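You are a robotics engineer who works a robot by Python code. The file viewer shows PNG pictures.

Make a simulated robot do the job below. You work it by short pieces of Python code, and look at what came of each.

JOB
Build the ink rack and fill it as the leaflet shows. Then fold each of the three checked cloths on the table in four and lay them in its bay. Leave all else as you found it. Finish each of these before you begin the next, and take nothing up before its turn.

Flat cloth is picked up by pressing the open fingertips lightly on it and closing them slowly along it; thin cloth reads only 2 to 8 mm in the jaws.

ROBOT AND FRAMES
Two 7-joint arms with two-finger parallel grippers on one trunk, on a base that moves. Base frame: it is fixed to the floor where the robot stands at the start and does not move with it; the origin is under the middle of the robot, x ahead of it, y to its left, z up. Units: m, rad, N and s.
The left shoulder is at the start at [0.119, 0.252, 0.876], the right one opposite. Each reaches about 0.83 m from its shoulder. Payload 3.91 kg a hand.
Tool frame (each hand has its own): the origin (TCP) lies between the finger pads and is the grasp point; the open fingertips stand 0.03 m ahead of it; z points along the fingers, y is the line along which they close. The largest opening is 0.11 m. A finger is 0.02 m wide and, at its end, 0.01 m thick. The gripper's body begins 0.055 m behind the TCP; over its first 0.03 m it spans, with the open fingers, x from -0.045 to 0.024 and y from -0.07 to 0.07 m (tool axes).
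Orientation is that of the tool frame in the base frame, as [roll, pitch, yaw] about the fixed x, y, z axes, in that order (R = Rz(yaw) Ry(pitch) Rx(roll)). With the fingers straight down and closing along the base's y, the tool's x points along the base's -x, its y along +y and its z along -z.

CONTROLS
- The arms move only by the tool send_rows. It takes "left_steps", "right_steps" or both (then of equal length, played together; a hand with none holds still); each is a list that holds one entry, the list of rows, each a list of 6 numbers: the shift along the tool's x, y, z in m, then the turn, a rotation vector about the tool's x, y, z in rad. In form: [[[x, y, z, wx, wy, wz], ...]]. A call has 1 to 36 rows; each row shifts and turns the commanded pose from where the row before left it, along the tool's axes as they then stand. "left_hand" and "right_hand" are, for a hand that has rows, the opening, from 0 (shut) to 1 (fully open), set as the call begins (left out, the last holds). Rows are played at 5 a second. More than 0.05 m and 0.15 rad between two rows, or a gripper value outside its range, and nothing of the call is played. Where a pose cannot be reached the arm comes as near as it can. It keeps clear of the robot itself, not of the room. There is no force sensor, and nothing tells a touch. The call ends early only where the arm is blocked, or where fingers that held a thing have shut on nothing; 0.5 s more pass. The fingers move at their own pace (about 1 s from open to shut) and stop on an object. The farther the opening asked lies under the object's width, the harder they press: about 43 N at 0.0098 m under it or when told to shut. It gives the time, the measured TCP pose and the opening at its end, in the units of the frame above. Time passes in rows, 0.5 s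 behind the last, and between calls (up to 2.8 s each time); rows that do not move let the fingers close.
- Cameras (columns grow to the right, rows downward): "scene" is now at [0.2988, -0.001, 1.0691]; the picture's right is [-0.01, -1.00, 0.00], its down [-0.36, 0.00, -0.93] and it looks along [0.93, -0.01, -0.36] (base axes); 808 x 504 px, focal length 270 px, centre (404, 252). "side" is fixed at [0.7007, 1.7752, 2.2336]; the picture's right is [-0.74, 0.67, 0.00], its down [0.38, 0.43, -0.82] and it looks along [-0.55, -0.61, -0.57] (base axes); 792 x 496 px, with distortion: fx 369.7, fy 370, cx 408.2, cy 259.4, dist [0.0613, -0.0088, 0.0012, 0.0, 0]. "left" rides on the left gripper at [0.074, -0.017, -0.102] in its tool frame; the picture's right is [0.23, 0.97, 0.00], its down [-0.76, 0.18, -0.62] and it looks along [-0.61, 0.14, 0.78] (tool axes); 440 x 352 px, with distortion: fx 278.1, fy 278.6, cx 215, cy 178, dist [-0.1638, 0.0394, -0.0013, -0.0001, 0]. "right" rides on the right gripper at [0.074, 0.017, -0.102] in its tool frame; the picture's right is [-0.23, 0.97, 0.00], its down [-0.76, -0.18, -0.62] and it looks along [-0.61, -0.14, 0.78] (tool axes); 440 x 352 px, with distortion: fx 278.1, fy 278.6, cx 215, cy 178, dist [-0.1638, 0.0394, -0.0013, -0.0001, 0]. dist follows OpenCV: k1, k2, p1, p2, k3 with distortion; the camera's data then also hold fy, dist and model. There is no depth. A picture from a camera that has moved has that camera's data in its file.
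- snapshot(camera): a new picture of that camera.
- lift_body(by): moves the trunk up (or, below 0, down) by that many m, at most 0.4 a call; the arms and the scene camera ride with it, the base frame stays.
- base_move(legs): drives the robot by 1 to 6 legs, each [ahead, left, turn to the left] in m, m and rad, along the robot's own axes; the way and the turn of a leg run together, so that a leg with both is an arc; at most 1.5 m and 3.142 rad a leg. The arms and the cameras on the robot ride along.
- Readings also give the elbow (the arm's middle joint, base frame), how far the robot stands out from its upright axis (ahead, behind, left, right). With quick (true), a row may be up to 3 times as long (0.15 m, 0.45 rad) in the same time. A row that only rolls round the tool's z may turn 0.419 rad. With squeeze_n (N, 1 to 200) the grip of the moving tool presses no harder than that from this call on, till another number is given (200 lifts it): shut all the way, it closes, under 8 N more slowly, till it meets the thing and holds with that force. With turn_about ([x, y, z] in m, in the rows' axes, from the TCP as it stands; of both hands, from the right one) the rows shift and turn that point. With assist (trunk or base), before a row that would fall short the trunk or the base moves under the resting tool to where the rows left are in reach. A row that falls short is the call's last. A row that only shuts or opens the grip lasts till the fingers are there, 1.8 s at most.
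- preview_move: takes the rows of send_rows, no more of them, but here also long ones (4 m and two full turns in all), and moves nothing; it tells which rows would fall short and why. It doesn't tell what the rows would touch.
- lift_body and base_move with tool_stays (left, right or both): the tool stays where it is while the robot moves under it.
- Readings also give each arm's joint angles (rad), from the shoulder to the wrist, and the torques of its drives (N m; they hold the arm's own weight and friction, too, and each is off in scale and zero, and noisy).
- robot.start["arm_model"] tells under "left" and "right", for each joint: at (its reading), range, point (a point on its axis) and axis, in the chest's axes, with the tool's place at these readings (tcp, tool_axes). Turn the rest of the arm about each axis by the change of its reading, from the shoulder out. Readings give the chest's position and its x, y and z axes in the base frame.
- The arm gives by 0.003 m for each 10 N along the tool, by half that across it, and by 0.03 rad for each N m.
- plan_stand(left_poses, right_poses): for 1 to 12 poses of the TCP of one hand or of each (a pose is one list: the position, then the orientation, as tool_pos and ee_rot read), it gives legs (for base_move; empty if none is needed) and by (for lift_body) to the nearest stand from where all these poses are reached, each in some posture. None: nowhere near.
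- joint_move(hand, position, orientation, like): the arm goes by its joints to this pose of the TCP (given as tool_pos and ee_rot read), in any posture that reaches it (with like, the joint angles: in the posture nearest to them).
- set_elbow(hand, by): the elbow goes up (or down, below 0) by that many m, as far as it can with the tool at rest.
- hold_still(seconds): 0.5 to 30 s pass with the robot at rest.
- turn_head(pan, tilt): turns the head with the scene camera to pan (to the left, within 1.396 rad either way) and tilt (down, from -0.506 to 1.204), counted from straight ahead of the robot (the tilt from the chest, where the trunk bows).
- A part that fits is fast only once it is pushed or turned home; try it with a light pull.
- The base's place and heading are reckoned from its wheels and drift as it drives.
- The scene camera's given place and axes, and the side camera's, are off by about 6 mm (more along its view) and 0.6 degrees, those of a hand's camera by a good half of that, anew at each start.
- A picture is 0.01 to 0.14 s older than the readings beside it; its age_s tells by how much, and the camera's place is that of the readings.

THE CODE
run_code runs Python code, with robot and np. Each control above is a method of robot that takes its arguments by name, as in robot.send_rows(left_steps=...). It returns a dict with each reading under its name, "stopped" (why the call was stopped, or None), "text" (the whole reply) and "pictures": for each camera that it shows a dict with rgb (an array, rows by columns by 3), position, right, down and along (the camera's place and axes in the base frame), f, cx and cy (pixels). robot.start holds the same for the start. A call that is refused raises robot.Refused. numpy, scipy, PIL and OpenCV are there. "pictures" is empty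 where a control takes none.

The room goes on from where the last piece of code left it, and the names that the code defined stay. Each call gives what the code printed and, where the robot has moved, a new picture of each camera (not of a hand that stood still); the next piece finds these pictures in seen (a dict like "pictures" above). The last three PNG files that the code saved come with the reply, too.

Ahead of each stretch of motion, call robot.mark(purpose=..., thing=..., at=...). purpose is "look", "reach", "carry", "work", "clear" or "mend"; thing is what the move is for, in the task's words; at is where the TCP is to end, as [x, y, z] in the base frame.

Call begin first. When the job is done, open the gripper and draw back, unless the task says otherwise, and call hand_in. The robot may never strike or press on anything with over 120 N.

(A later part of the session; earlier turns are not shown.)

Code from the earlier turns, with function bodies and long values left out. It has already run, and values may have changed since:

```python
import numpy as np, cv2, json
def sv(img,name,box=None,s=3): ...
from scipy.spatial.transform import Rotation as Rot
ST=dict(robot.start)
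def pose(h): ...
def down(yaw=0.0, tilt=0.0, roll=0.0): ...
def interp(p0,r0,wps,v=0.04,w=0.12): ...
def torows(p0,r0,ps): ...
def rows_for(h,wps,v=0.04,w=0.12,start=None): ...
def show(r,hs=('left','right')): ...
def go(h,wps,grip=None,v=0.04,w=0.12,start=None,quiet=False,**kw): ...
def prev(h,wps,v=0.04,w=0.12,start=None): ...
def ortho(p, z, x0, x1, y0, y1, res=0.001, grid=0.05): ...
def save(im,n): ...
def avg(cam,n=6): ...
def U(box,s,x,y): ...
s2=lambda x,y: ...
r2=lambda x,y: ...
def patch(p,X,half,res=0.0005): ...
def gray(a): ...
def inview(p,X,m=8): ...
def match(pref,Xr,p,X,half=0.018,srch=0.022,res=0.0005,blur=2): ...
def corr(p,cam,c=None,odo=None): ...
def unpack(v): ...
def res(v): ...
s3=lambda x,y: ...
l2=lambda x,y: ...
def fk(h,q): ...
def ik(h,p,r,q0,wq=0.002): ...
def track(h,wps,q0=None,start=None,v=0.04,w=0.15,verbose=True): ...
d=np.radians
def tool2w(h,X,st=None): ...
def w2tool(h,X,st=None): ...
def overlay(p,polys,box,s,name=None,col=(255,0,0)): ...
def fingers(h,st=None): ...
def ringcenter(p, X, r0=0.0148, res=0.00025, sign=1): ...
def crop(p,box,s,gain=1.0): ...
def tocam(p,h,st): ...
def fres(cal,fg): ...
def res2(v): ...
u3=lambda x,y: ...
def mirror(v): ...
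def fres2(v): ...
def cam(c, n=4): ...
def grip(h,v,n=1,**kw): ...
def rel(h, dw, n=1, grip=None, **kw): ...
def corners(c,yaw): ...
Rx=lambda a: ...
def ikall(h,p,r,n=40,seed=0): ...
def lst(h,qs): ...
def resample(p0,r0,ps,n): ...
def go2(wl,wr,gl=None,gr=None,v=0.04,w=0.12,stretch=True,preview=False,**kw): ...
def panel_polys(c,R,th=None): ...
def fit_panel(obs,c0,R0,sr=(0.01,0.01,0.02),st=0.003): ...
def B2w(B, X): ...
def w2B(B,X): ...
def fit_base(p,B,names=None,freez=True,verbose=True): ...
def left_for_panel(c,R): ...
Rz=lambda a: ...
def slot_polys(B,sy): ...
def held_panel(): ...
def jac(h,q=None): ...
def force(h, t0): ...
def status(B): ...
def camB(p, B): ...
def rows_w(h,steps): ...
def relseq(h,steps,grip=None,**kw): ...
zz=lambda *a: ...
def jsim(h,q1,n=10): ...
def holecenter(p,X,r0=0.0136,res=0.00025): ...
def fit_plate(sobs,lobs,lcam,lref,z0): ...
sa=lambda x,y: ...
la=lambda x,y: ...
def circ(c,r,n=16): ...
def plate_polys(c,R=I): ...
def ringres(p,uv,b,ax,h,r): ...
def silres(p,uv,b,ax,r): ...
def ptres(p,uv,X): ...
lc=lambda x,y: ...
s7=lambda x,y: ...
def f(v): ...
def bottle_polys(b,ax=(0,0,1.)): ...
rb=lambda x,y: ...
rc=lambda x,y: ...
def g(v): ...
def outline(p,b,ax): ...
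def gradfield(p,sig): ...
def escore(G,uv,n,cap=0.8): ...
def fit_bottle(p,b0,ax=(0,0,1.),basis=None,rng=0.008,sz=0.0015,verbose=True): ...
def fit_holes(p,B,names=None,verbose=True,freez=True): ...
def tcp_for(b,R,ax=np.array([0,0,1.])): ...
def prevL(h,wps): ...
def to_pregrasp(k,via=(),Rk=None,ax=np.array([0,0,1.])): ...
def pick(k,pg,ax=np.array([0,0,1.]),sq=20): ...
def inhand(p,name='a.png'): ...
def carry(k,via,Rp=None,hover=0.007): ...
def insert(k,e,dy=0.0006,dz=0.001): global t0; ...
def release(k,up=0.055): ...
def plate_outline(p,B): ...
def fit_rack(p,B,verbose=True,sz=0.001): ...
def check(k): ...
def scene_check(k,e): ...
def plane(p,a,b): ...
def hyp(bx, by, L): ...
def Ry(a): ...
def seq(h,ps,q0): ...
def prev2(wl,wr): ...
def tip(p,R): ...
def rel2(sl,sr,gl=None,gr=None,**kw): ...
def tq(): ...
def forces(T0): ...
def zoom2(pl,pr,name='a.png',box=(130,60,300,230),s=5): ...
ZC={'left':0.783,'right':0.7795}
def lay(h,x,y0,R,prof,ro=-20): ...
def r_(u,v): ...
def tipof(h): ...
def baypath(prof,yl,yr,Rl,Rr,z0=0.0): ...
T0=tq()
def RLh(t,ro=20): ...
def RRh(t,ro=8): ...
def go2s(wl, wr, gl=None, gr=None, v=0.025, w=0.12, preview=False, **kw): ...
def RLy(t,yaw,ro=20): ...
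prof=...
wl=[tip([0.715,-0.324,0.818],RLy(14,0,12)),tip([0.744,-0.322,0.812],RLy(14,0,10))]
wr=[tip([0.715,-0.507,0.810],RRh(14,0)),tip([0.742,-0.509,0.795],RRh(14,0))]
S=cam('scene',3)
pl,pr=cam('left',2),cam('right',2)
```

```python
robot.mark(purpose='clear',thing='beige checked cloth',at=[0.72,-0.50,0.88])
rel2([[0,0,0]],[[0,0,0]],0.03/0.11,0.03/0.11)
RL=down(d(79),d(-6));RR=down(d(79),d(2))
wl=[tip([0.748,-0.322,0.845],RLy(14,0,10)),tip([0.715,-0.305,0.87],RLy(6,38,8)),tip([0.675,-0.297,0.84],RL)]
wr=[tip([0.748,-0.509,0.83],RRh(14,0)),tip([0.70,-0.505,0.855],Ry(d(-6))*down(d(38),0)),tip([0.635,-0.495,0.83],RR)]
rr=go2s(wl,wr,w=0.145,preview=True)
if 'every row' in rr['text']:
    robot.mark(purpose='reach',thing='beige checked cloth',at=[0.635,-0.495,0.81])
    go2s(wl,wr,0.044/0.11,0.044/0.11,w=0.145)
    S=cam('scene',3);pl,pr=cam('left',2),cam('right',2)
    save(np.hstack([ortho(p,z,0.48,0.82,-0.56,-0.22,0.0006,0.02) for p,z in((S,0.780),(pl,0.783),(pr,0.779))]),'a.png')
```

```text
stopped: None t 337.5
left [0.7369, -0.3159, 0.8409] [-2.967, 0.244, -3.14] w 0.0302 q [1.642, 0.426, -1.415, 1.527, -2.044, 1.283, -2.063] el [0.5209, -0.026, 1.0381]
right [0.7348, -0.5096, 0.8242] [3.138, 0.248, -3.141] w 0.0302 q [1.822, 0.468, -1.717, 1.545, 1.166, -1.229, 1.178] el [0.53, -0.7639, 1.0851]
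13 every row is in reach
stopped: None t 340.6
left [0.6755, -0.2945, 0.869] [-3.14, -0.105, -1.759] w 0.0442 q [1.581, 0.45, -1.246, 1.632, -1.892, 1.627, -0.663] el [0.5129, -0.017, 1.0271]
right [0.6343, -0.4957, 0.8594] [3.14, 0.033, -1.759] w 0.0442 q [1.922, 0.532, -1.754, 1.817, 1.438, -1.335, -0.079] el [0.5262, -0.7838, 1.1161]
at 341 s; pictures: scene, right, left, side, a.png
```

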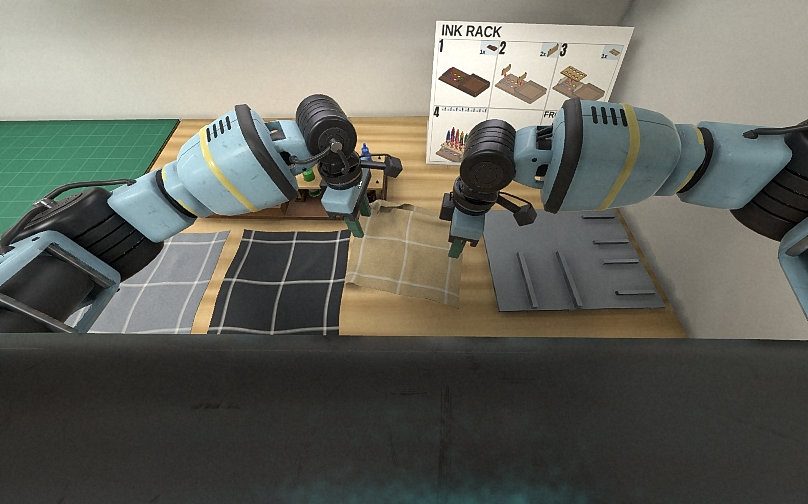

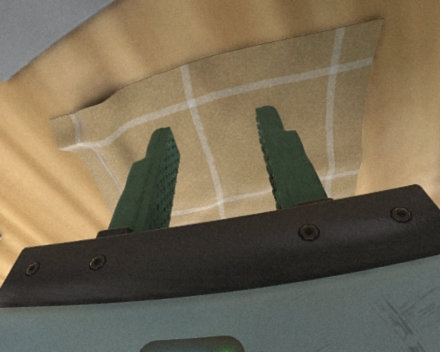

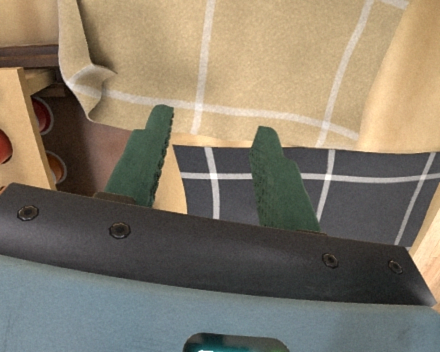

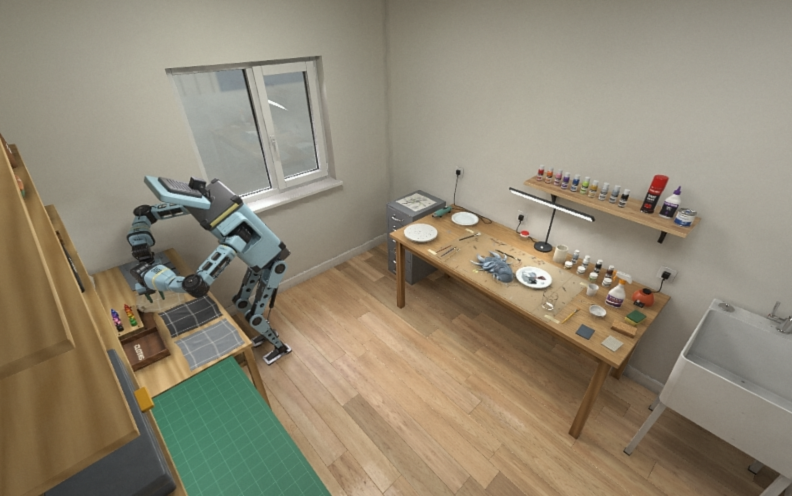

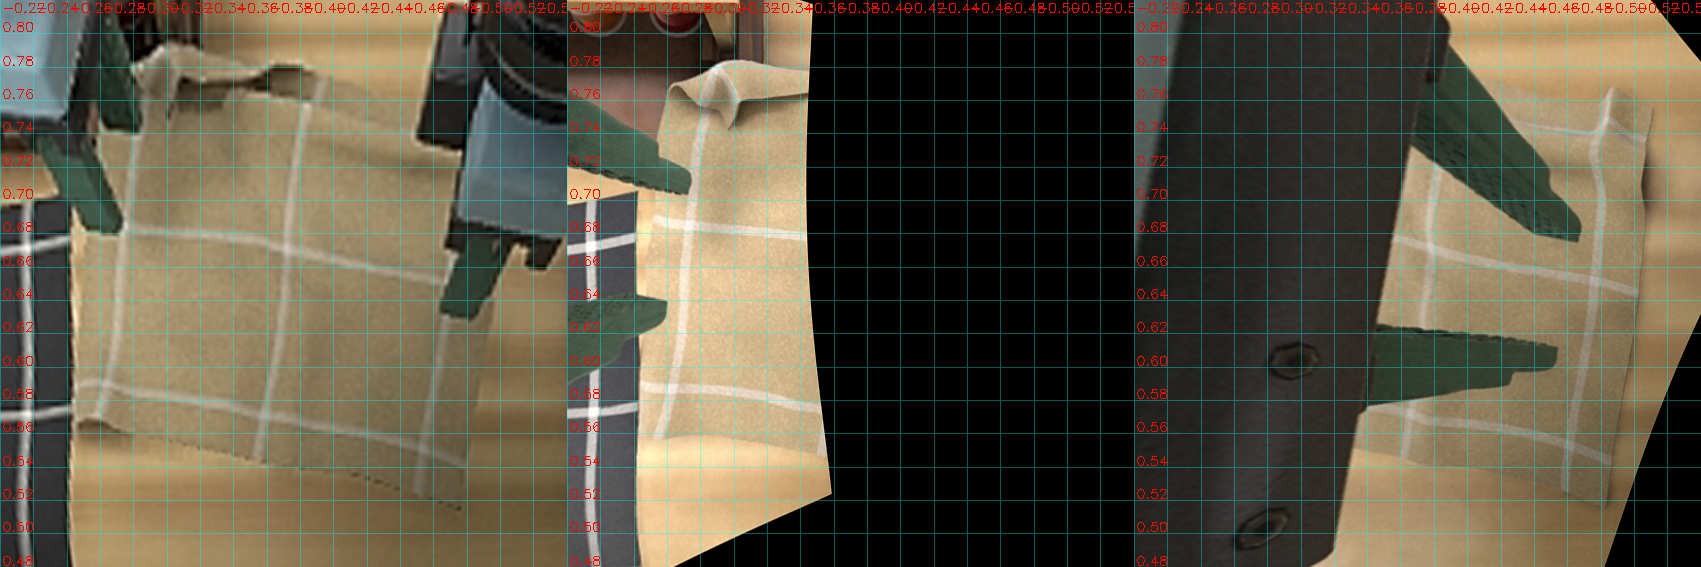

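```python
RL=down(d(80),d(-2));RR=down(d(80),d(1))
def touch2(pl_,Rl,pr_,Rr,zl,zr,want=0.0025):
    # come down to a few mm above the expected touch, then feel for it
    go2s([tip([pl_[0],pl_[1],zl+0.014],Rl),tip([pl_[0],pl_[1],zl+0.004],Rl)],[tip([pr_[0],pr_[1],zr+0.014],Rr),tip([pr_[0],pr_[1],zr+0.004],Rr)],v=0.016)
    global T0
    T0=tq();z0={h:ST[h+'_tool_pos'][2] for h in('left','right')}
    rel2(zz(-.0035,-.003),zz(-.0035,-.003));forces(T0)
    lag={h:ST[h+'_tool_pos'][2]-z0[h]+0.0065 for h in z0};print({h:round(v,4) for h,v in lag.items()},tipof('left'),tipof('right'))
    return lag
lag=touch2([0.670,-0.294],RL,[0.636,-0.494],RR,0.783,0.7797)
```

```text
stopped: None t 341.8
left [0.67, -0.2932, 0.8177] [-3.138, -0.038, -1.751] w 0.0442 q [1.529, 0.431, -1.319, 1.597, -1.99, 1.58, -0.649] el [0.5071, -0.0241, 1.0081]
right [0.6361, -0.494, 0.814] [3.141, 0.014, -1.751] w 0.0442 q [1.862, 0.49, -1.812, 1.745, 1.377, -1.276, -0.093] el [0.529, -0.772, 1.0952]
stopped: None t 342.4
left [0.6702, -0.293, 0.8137] [-3.138, -0.038, -1.751] w 0.0442 q [1.522, 0.428, -1.323, 1.588, -1.997, 1.571, -0.654] el [0.507, -0.025, 1.006]
right [0.636, -0.494, 0.8099] [-3.138, 0.014, -1.751] w 0.0442 q [1.854, 0.489, -1.813, 1.738, 1.367, -1.269, -0.093] el [0.5279, -0.771, 1.0919]
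left F [ 3.8 -2.2 -6.   0.3  0.7 -0.1]
right F [ 0.1  1.3 -5.3 -0.1  0.1 -0. ]
{'left': 0.0025, 'right': 0.0024} [ 0.6701 -0.2941  0.7837] [ 0.6362 -0.4936  0.7799]
at 342 s; pictures: scene, right, left, side
```

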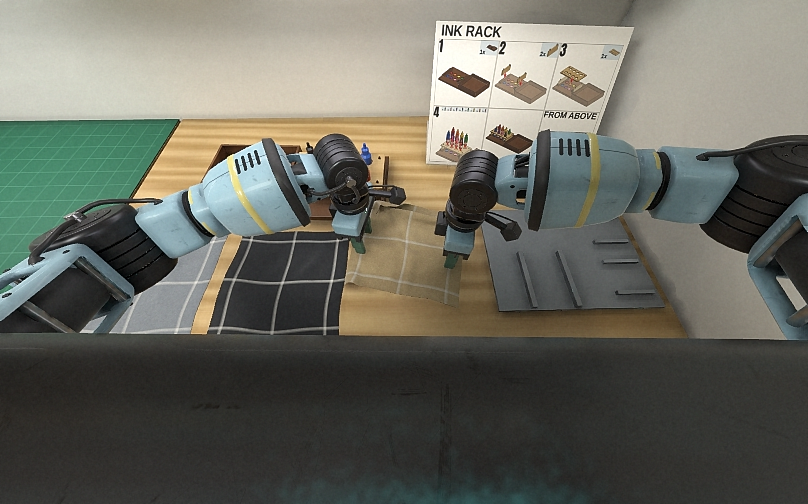

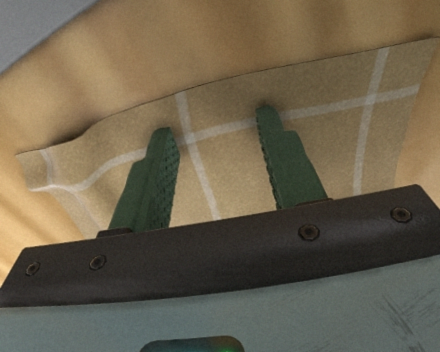

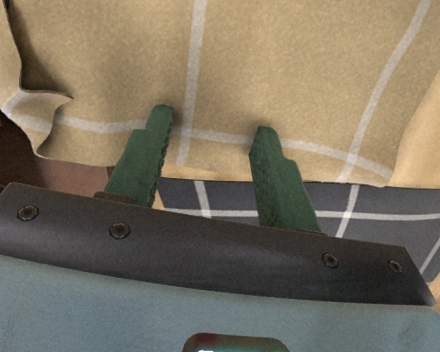

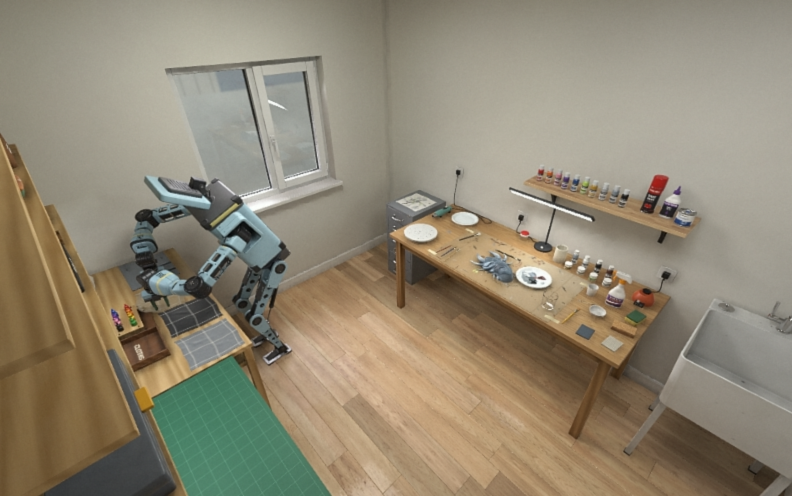

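```python
robot.mark(purpose='work',thing='beige checked cloth',at=list(pose('right')[0]))
rel2([[0,0,0.0003]]+[[0,0,0]]*9,[[0,0,0.0003]]+[[0,0,0]]*9,0,0,squeeze_n=20)
pl,pr=cam('left',2),cam('right',2);zoom2(pl,pr,box=(110,40,330,230),s=4)
```

```text
stopped: None t 346.8
left [0.6704, -0.2938, 0.814] [3.141, -0.038, -1.751] w 0.0022 q [1.524, 0.426, -1.323, 1.585, -1.993, 1.573, -0.654] el [0.507, -0.025, 1.006]
right [0.6361, -0.4933, 0.8101] [-3.138, 0.024, -1.751] w 0.0025 q [1.85, 0.494, -1.808, 1.744, 1.363, -1.264, -0.094] el [0.528, -0.7719, 1.0909]
at 347 s; pictures: scene, right, left, side, a.png
```

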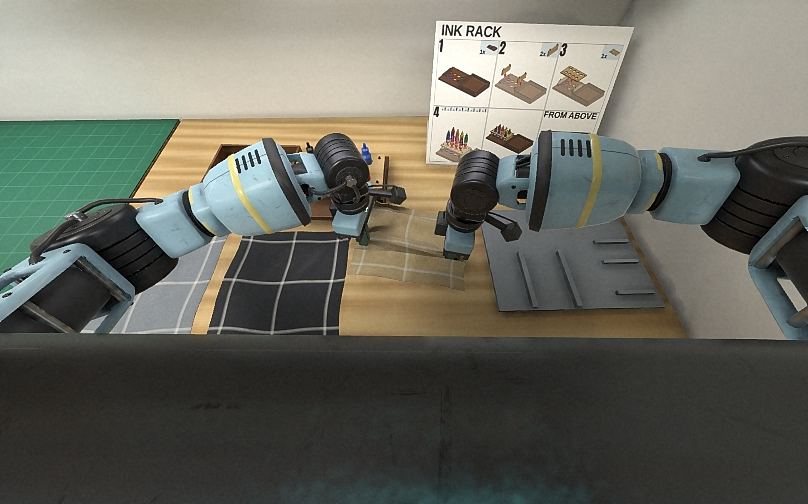

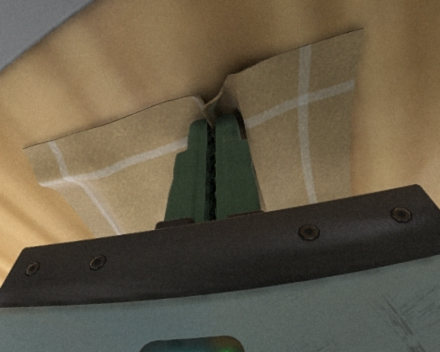

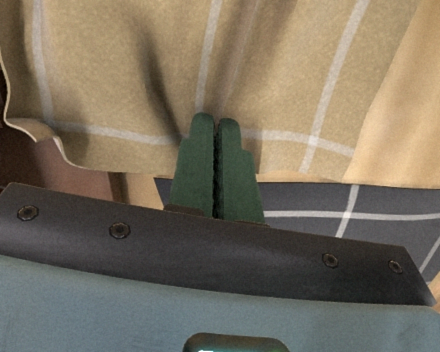

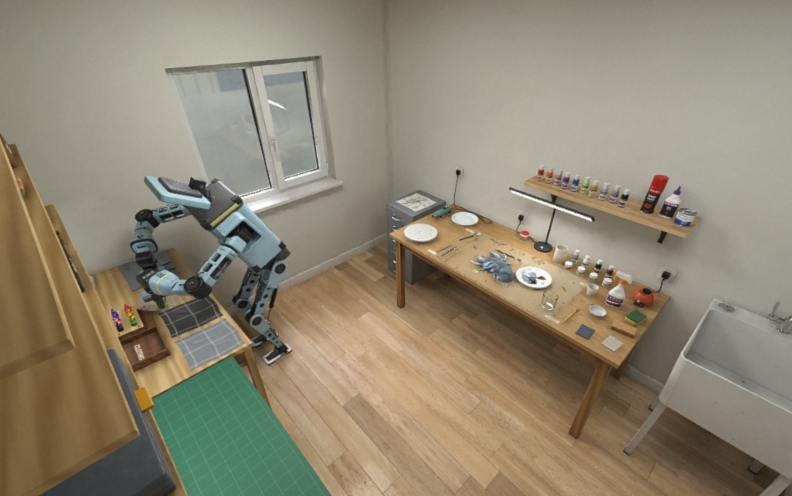

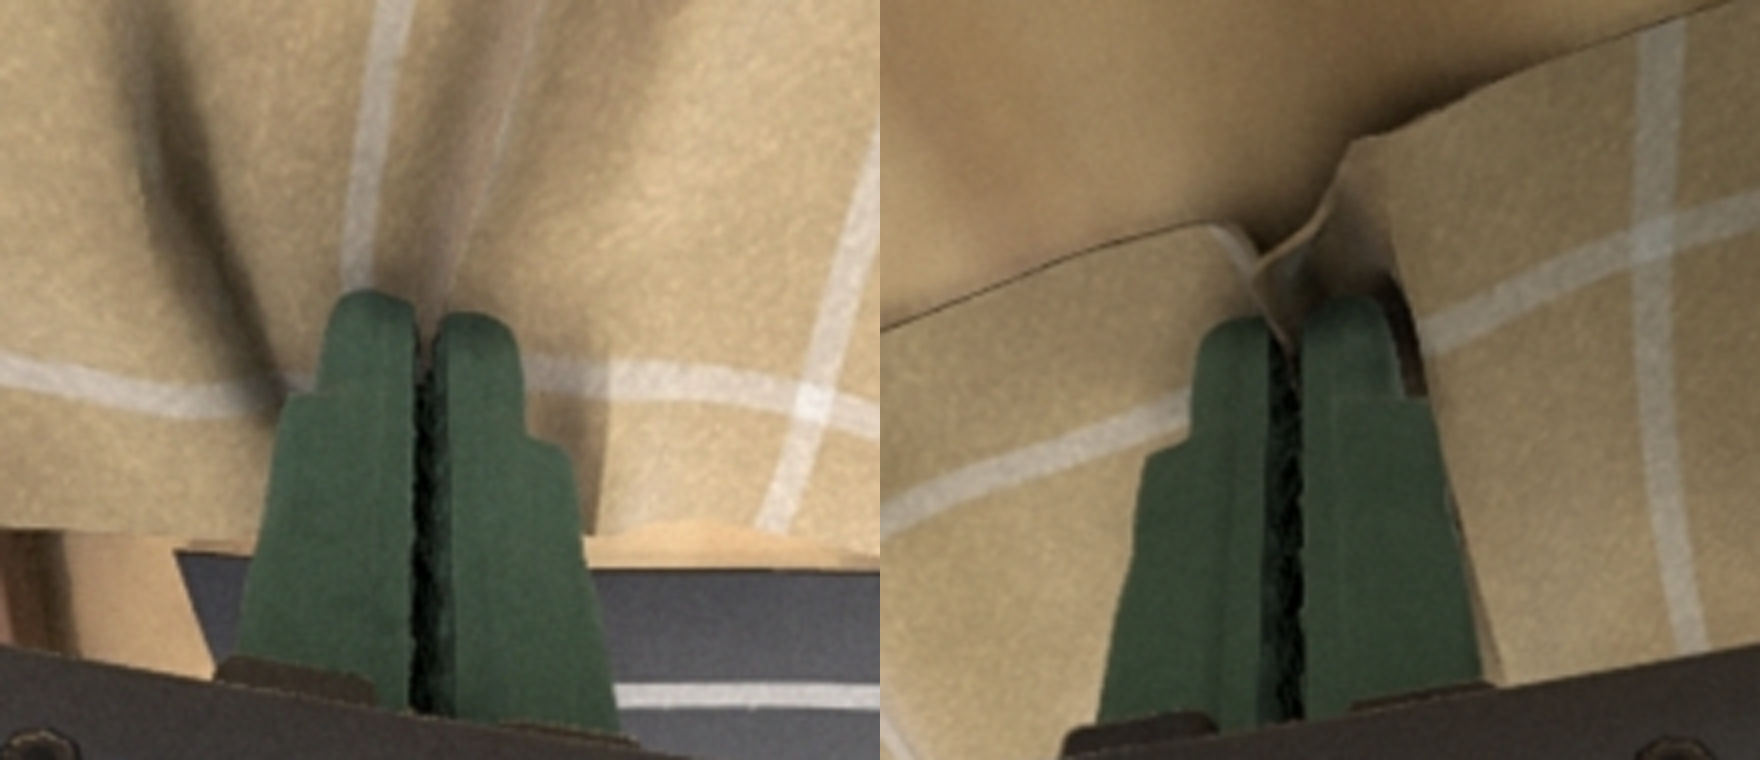

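```python
def pair(c,az,hl,h,ro=0,tl=0,tr=0,yawoff=0):
    # tips of both hands; az: direction from the right hand to the left one; ro: lean towards the laying direction (az-90)
    e=np.array([np.cos(d(az)),np.sin(d(az)),0]);c=np.array([c[0],c[1],0.])
    Rr=Rot.from_rotvec(e*d(ro))
    return (tip(c+e*hl+[0,0,ZC['left']+h],Rr*down(d(az+yawoff),d(tl))),tip(c-e*hl+[0,0,ZC['right']+h],Rr*down(d(az+yawoff),d(tr))))
u=np.array([np.cos(d(80)),np.sin(d(80))]);cs=np.array([0.587,-0.385])
P=[pair((0.651,-0.395),80.3,0.1012,0.022,0,-2,1),pair((0.63,-0.415),82,0.101,0.128,0,-4,2),pair((0.60,-0.44),125,0.0985,0.134,0,-4,-2),pair(cs-0.078*u,170,0.0965,0.130,0,4,-6)]
Q=[pair(cs+s*u,170,0.0965,h,ro,2,-6) for s,h,ro in[(-0.076,0.112,2),(-0.052,0.095,6),(-0.018,0.068,11),(0.02,0.034,16),(0.043,0.012,20)]]
wl,wr=[a for a,b in P+Q],[b for a,b in P+Q]
print((Q[-1][0][1].apply([0,0,1])))
rr=prev2(wl,wr);track('left',wl);track('right',wr)
```

```text
[-0.0937 -0.3306 -0.9391]
every row is in reach
[ 0.668 -0.294  0.835] err 0.0000 q [ 1.55  0.43 -1.31  1.62 -1.97  1.61 -0.62] margin 0.39 el [ 0.51 -0.02  1.01]
[ 0.644 -0.313  0.941] err 0.0000 q [ 1.68  0.42 -1.2   1.77 -1.81  1.78 -0.45] margin 0.22 el [ 0.53 -0.03  1.05]
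[ 0.542 -0.358  0.947] err 0.0000 q [ 1.58  0.31 -1.18  2.09 -1.88  1.92  0.66] margin 0.09 el [ 0.53 -0.06  1.02]
[ 0.48  -0.445  0.943] err 0.0000 q [ 1.56 -0.   -1.25  1.94 -1.84  2.01  1.65] margin 0.00 el [ 0.53 -0.17  1.01]
[ 0.48  -0.442  0.925] err 0.0000 q [ 1.53  0.04 -1.28  1.99 -1.91  1.95  1.63] margin 0.05 el [ 0.52 -0.15  1.  ]
[ 0.485 -0.417  0.908] err 0.0000 q [ 1.47  0.16 -1.27  2.07 -1.94  1.88  1.58] margin 0.13 el [ 0.52 -0.11  0.98]
[ 0.491 -0.381  0.88 ] err 0.0000 q [ 1.39  0.33 -1.25  2.15 -1.99  1.76  1.47] margin 0.25 el [ 0.49 -0.05  0.97]
[ 0.498 -0.341  0.846] err 0.0000 q [ 1.29  0.52 -1.23  2.19 -2.02  1.6   1.31] margin 0.33 el [0.46 0.   0.96]
[ 0.502 -0.316  0.823] err 0.0000 q [ 1.22  0.64 -1.2   2.18 -2.01  1.47  1.19] margin 0.33 el [0.43 0.04 0.95]
[ 0.634 -0.495  0.831] err 0.0000 q [ 1.89  0.51 -1.79  1.78  1.4  -1.3  -0.1 ] margin 0.71 el [ 0.53 -0.78  1.1 ]
[ 0.616 -0.516  0.937] err 0.0000 q [ 2.06  0.63 -1.69  1.96  1.57 -1.44 -0.1 ] margin 0.55 el [ 0.51 -0.81  1.16]
[ 0.656 -0.52   0.943] err 0.0000 q [ 2.08  0.56 -1.7   1.8   1.57 -1.49 -0.95] margin 0.52 el [ 0.52 -0.79  1.16]
[ 0.665 -0.478  0.939] err 0.0000 q [ 2.08  0.46 -1.71  1.77  1.5  -1.44 -1.65] margin 0.57 el [ 0.54 -0.76  1.16]
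[ 0.666 -0.475  0.921] err 0.0000 q [ 2.06  0.43 -1.74  1.74  1.47 -1.44 -1.64] margin 0.57 el [ 0.54 -0.75  1.16]
[ 0.67  -0.449  0.904] err 0.0000 q [ 2.04  0.3  -1.77  1.63  1.47 -1.48 -1.63] margin 0.53 el [ 0.55 -0.71  1.15]
[ 0.677 -0.413  0.877] err 0.0000 q [ 2.    0.13 -1.81  1.45  1.46 -1.51 -1.64] margin 0.49 el [ 0.56 -0.66  1.14]
[ 0.684 -0.373  0.842] err 0.0000 q [ 1.93 -0.07 -1.85  1.18  1.45 -1.54 -1.7 ] margin 0.34 el [ 0.55 -0.59  1.11]
[ 0.688 -0.349  0.82 ] err 0.0000 q [ 1.87 -0.22 -1.89  0.94  1.44 -1.57 -1.78] margin 0.18 el [ 0.54 -0.54  1.09]
at 347 s; pictures: scene, side
```

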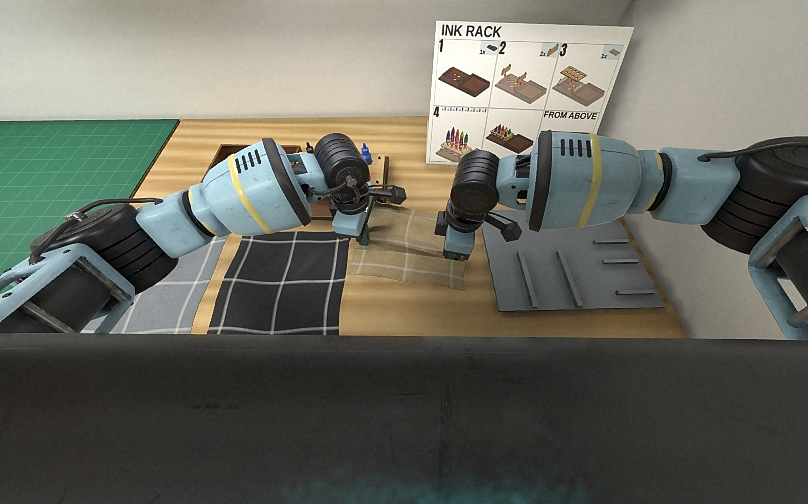

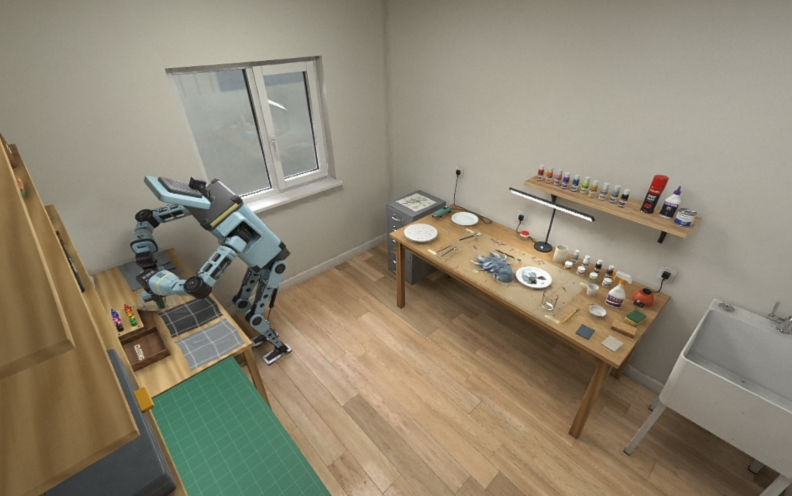

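```python
P=[pair((0.651,-0.395),80.3,0.1012,0.022,0,-2,1),pair((0.632,-0.413),82,0.101,0.128,0,-4,2),pair((0.618,-0.427),104,0.0998,0.134,1,-3,-1),pair((0.603,-0.44),126,0.0985,0.134,3,-2,-4),pair((0.588,-0.452),148,0.0975,0.133,5,-1,-7),pair(cs-0.078*u,170,0.0965,0.130,6,0,-10)]
Q=[pair(cs+s*u,170,0.0965,h,ro,0,-11) for s,h,ro in[(-0.076,0.114,6),(-0.052,0.097,8),(-0.018,0.069,12),(0.02,0.035,16),(0.043,0.012,20)]]
for a,b in Q[-2:]: print('right camera',(b[0]+b[1].apply([0.085,0.017,-0.11])).round(3))
wl,wr=[a for a,b in P],[b for a,b in P]
rr=prev2(wl+[a for a,b in Q],wr+[b for a,b in Q])
if 'every row' in rr['text']:
    robot.mark(purpose='work',thing='beige checked cloth',at=list(Q[-1][1][0]))
    go2s(wl,wr,v=0.017,w=0.11)
    pl,pr=cam('left',2),cam('right',2);zoom2(pl,pr,box=(90,0,350,230),s=3.4)
    sd=robot.snapshot(camera='side')['pictures']['side'];sv(sd['rgb'],'b.png',(100,230,260,350),7)
```

```text
right camera [ 0.746 -0.366  0.967]
right camera [ 0.752 -0.333  0.942]
every row is in reach
stopped: None t 352.3
left [0.4789, -0.442, 0.9395] [3.035, 0.0, -0.174] w 0.0022 q [1.758, 0.117, -1.424, 2.049, -1.766, 1.684, 1.717] el [0.5501, -0.1271, 1.0668]
right [0.6638, -0.4743, 0.9369] [3.028, -0.169, -0.154] w 0.0025 q [2.105, 0.389, -1.752, 1.766, 1.447, -1.517, -1.592] el [0.5451, -0.739, 1.1709]
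at 353 s; pictures: scene, right, left, side, a.png, b.png
```

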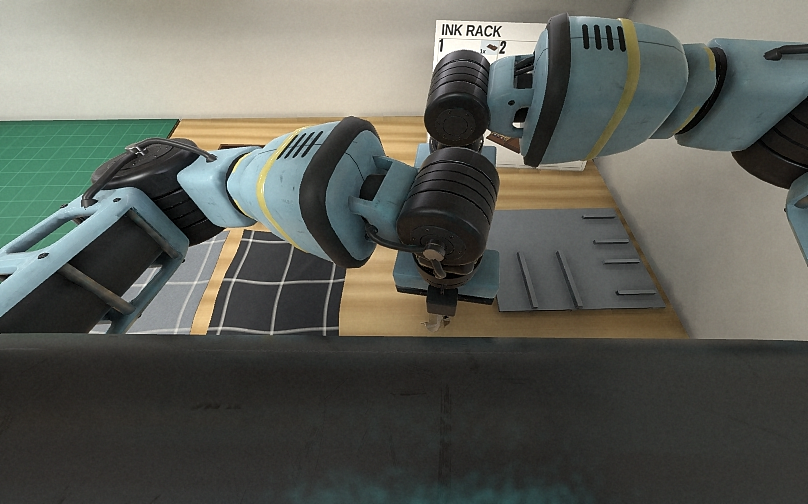

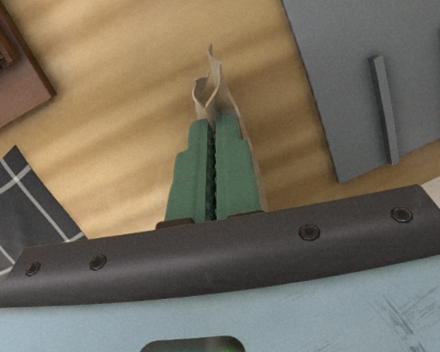

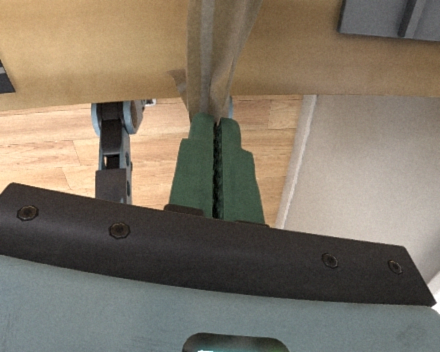

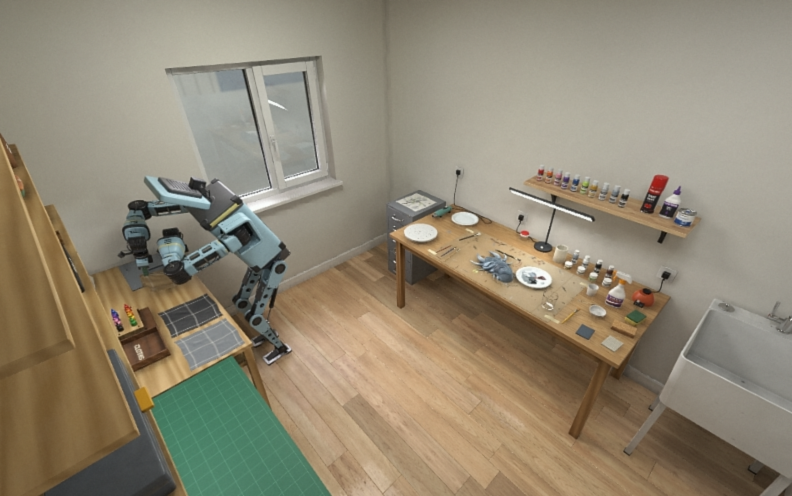

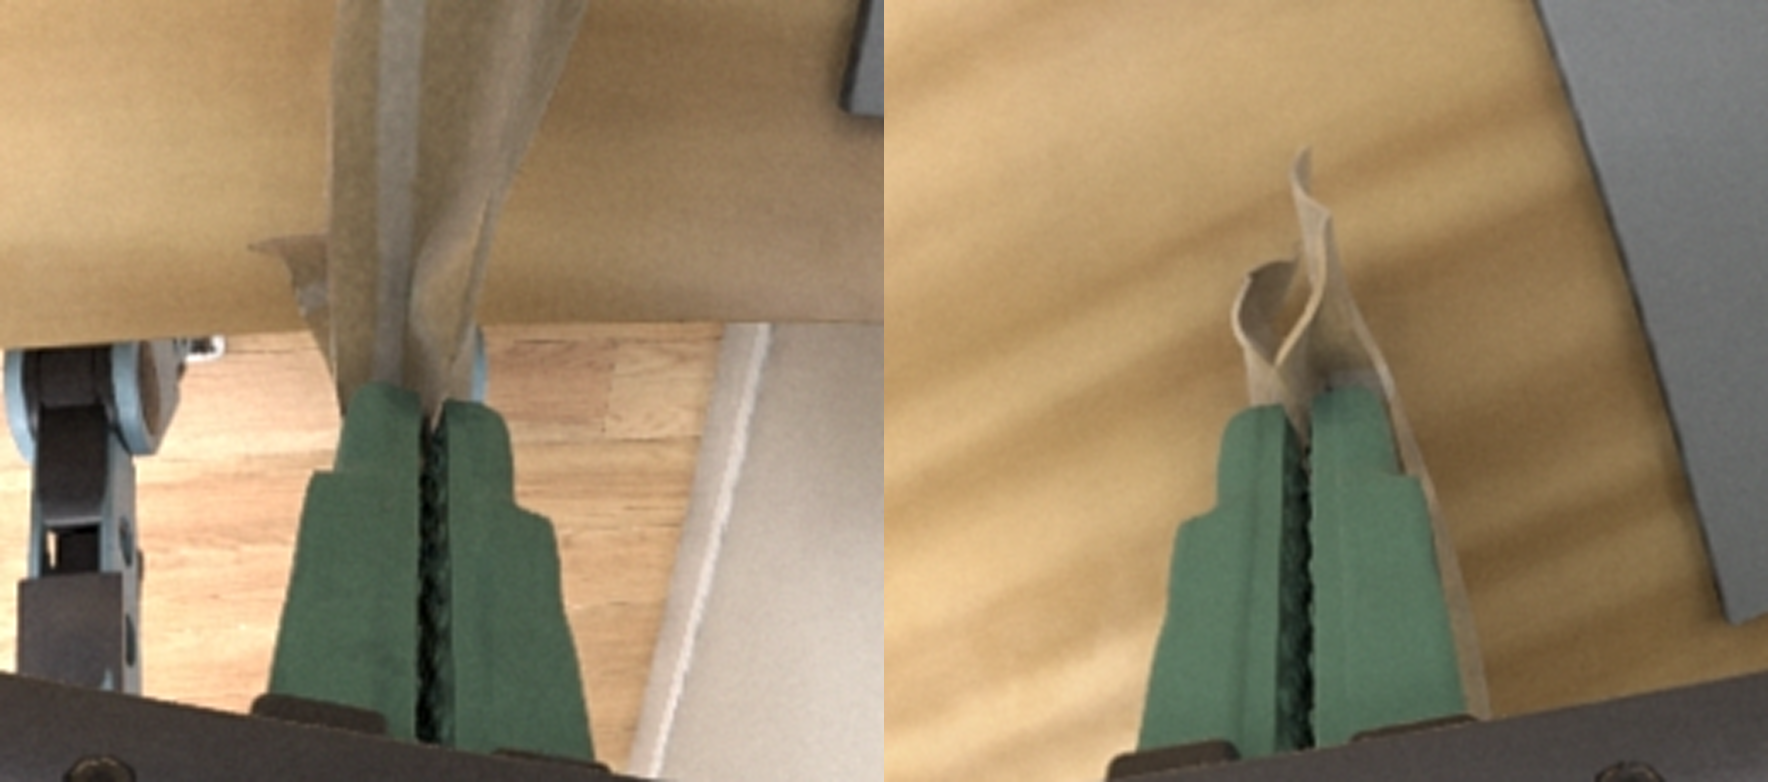

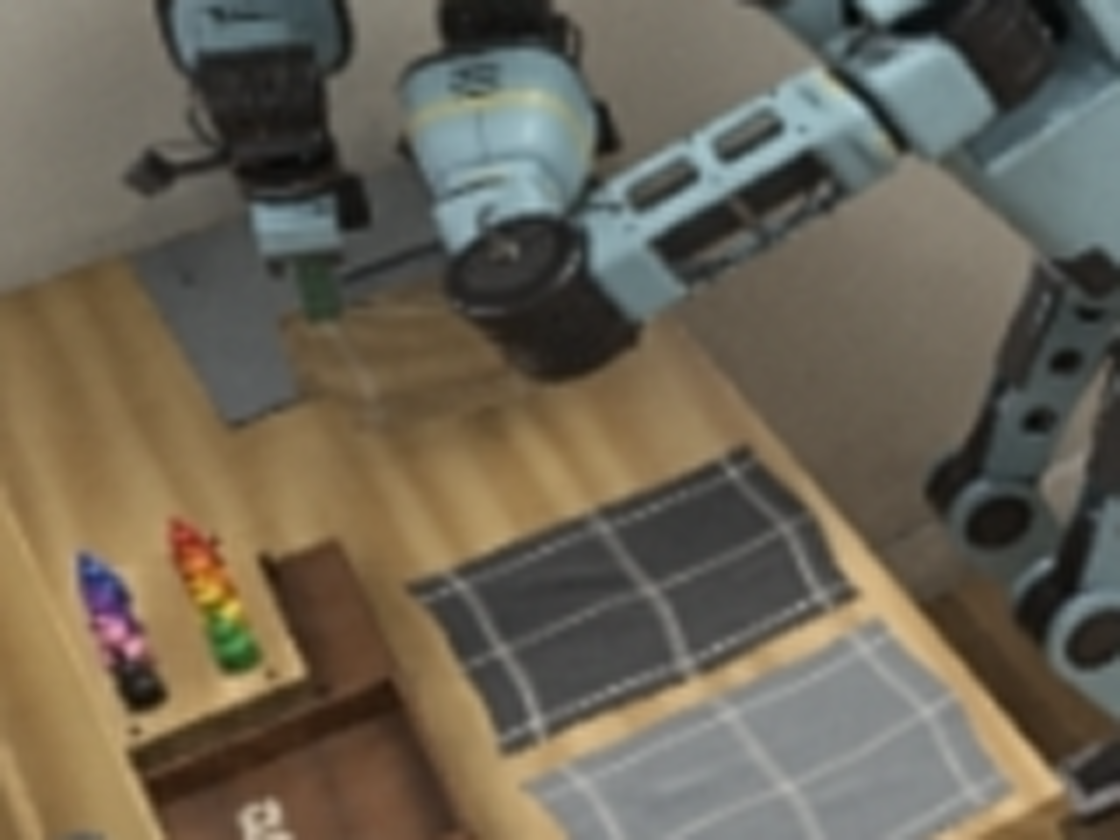

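```python
Q=[pair(cs+s*u,170,0.0965,h,ro,0,-11) for s,h,ro in[(-0.078,0.122,6),(-0.048,0.112,8),(-0.018,0.088,11),(0.02,0.050,15),(0.055,0.012,19)]]
wl,wr=[a for a,b in Q],[b for a,b in Q]
rr=go2s(wl,wr,v=0.014,preview=True)
if 'every row' in rr['text']:
    go2s(wl,wr,v=0.014)
    pl,pr=cam('left',2),cam('right',2)
    save(np.hstack([ortho(pl,0.784,0.42,0.76,-0.54,-0.24,0.0005,0.02),ortho(pr,0.781,0.42,0.76,-0.54,-0.24,0.0005,0.02)]),'a.png')
```

```text
15 every row is in reach
stopped: None t 356.4
left [0.5033, -0.3033, 0.8247] [2.817, 0.0, -0.173] w 0.0022 q [1.463, 0.717, -1.471, 2.22, -1.977, 1.29, 1.29] el [0.4582, 0.0601, 1.009]
right [0.6879, -0.3368, 0.8199] [2.806, -0.187, -0.106] w 0.0025 q [1.868, -0.227, -1.89, 0.997, 1.354, -1.548, -1.717] el [0.5393, -0.5379, 1.0921]
at 356 s; pictures: scene, right, left, side, a.png
```

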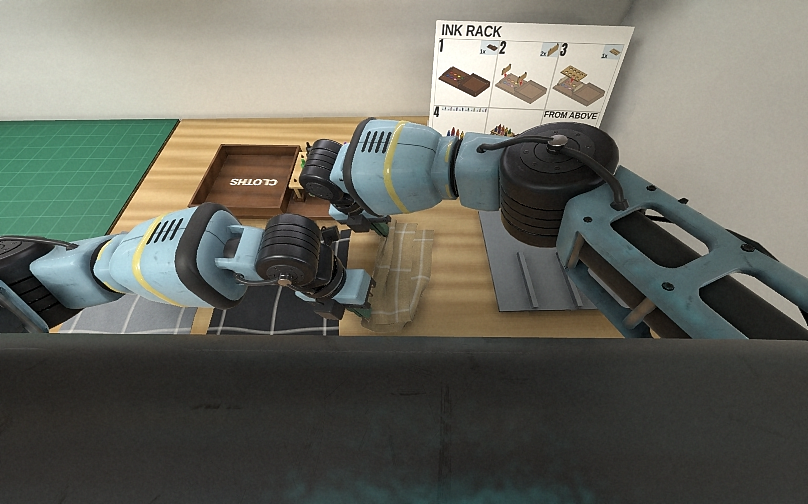

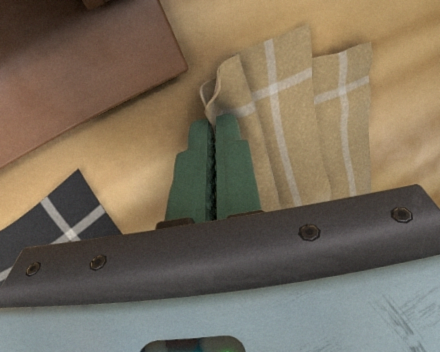

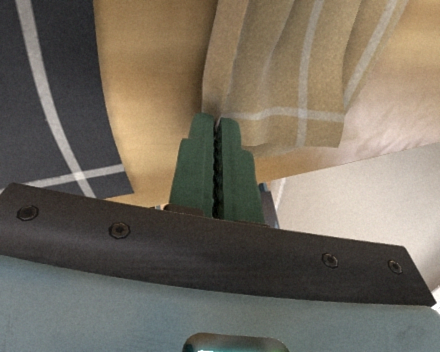

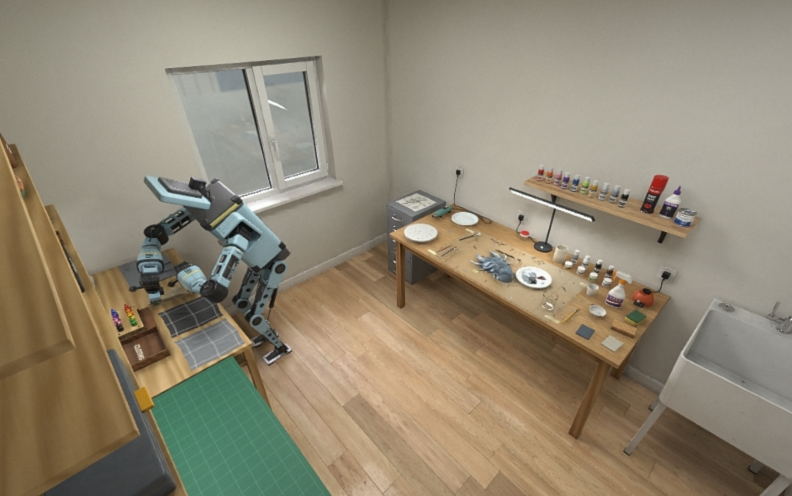

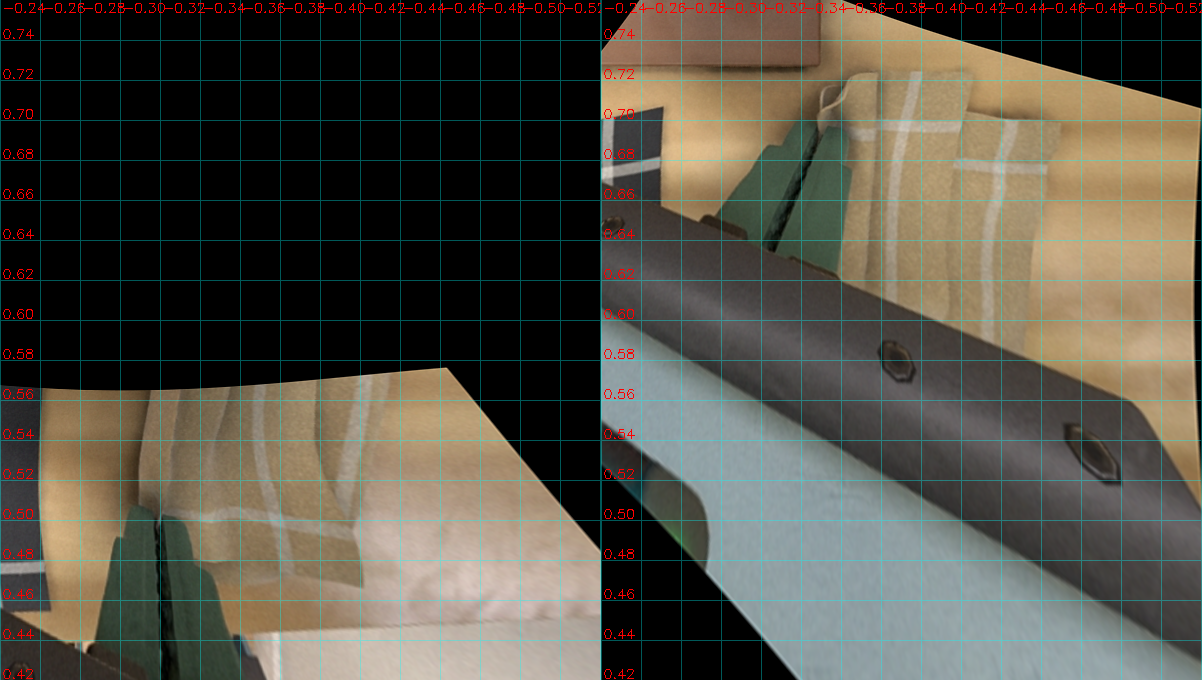

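```python
S=cam('scene',8);sv(S['rgb'],'a.png',(345,205,465,340),9)
pl,pr=cam('left',3),cam('right',3)
save(np.hstack([cv2.resize(pl['rgb'][0:200,160:440],None,fx=3.3,fy=3.3,interpolation=cv2.INTER_CUBIC),cv2.resize(pr['rgb'][0:200,160:440],None,fx=3.3,fy=3.3,interpolation=cv2.INTER_CUBIC)]),'b.png')
```

```text
at 356 s; pictures: a.png, b.png
```

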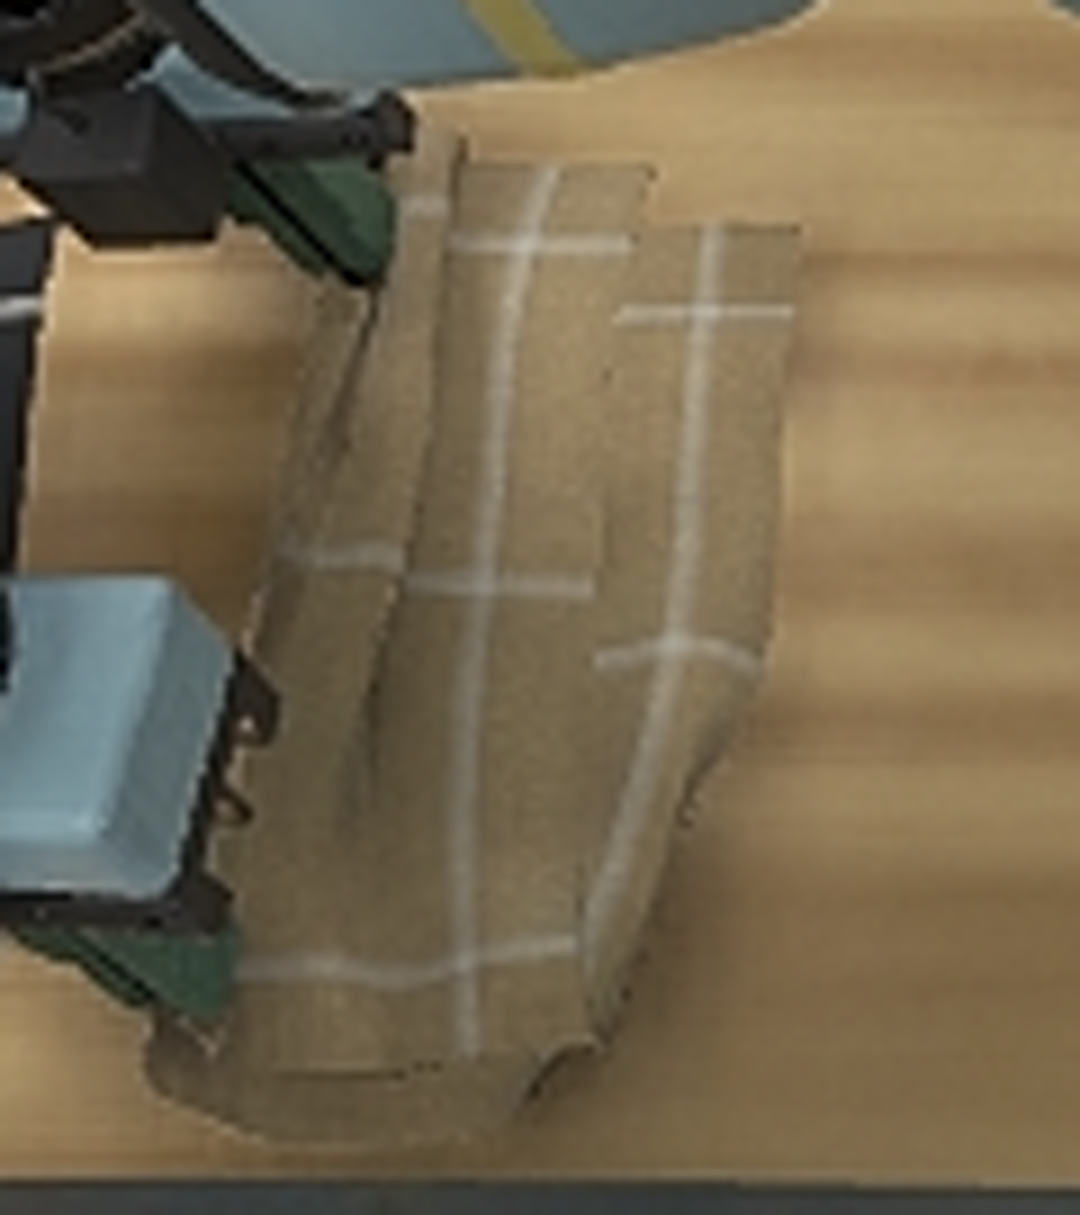

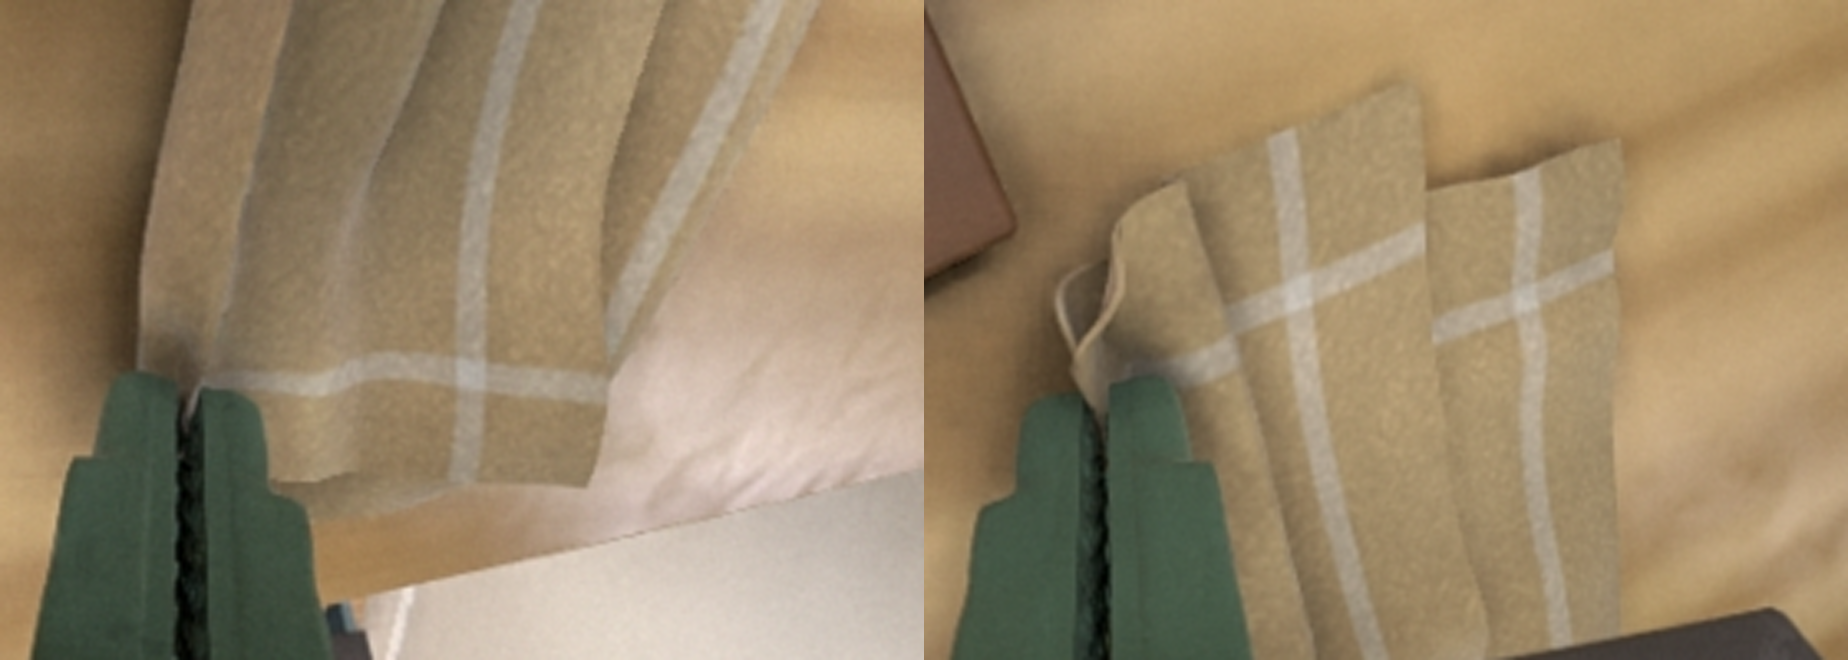

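```python
Q=[pair(cs+s*u,170,0.0965,h,ro,0,-10) for s,h,ro in[(0.02,0.06,15),(-0.05,0.135,9),(-0.10,0.16,7)]]
wl,wr=[a for a,b in Q],[b for a,b in Q]
rr=go2s(wl,wr,v=0.025,preview=True)
if 'every row' in rr['text']:
    robot.mark(purpose='mend',thing='beige checked cloth',at=list(wr[-1][0]))
    go2s(wl,wr,v=0.025)
    pl,pr=cam('left',2),cam('right',2);zoom2(pl,pr,box=(90,0,350,230),s=3.4)
    sd=avg('side',4);sv(sd['rgb'],'b.png',(120,250,220,320),12)
    S=cam('scene',3);sv(S['rgb'],'c.png',(370,230,520,345),7)
```

```text
11 every row is in reach
stopped: None t 359.1
left [0.4748, -0.4638, 0.9729] [3.018, 0.002, -0.176] w 0.0022 q [1.806, 0.045, -1.368, 2.004, -1.707, 1.709, 1.742] el [0.554, -0.1509, 1.0849]
right [0.6597, -0.4962, 0.9683] [3.018, -0.169, -0.157] w 0.0025 q [2.145, 0.454, -1.712, 1.819, 1.487, -1.576, -1.613] el [0.536, -0.76, 1.185]
at 360 s; pictures: scene, right, left, side, a.png, b.png, c.png
```

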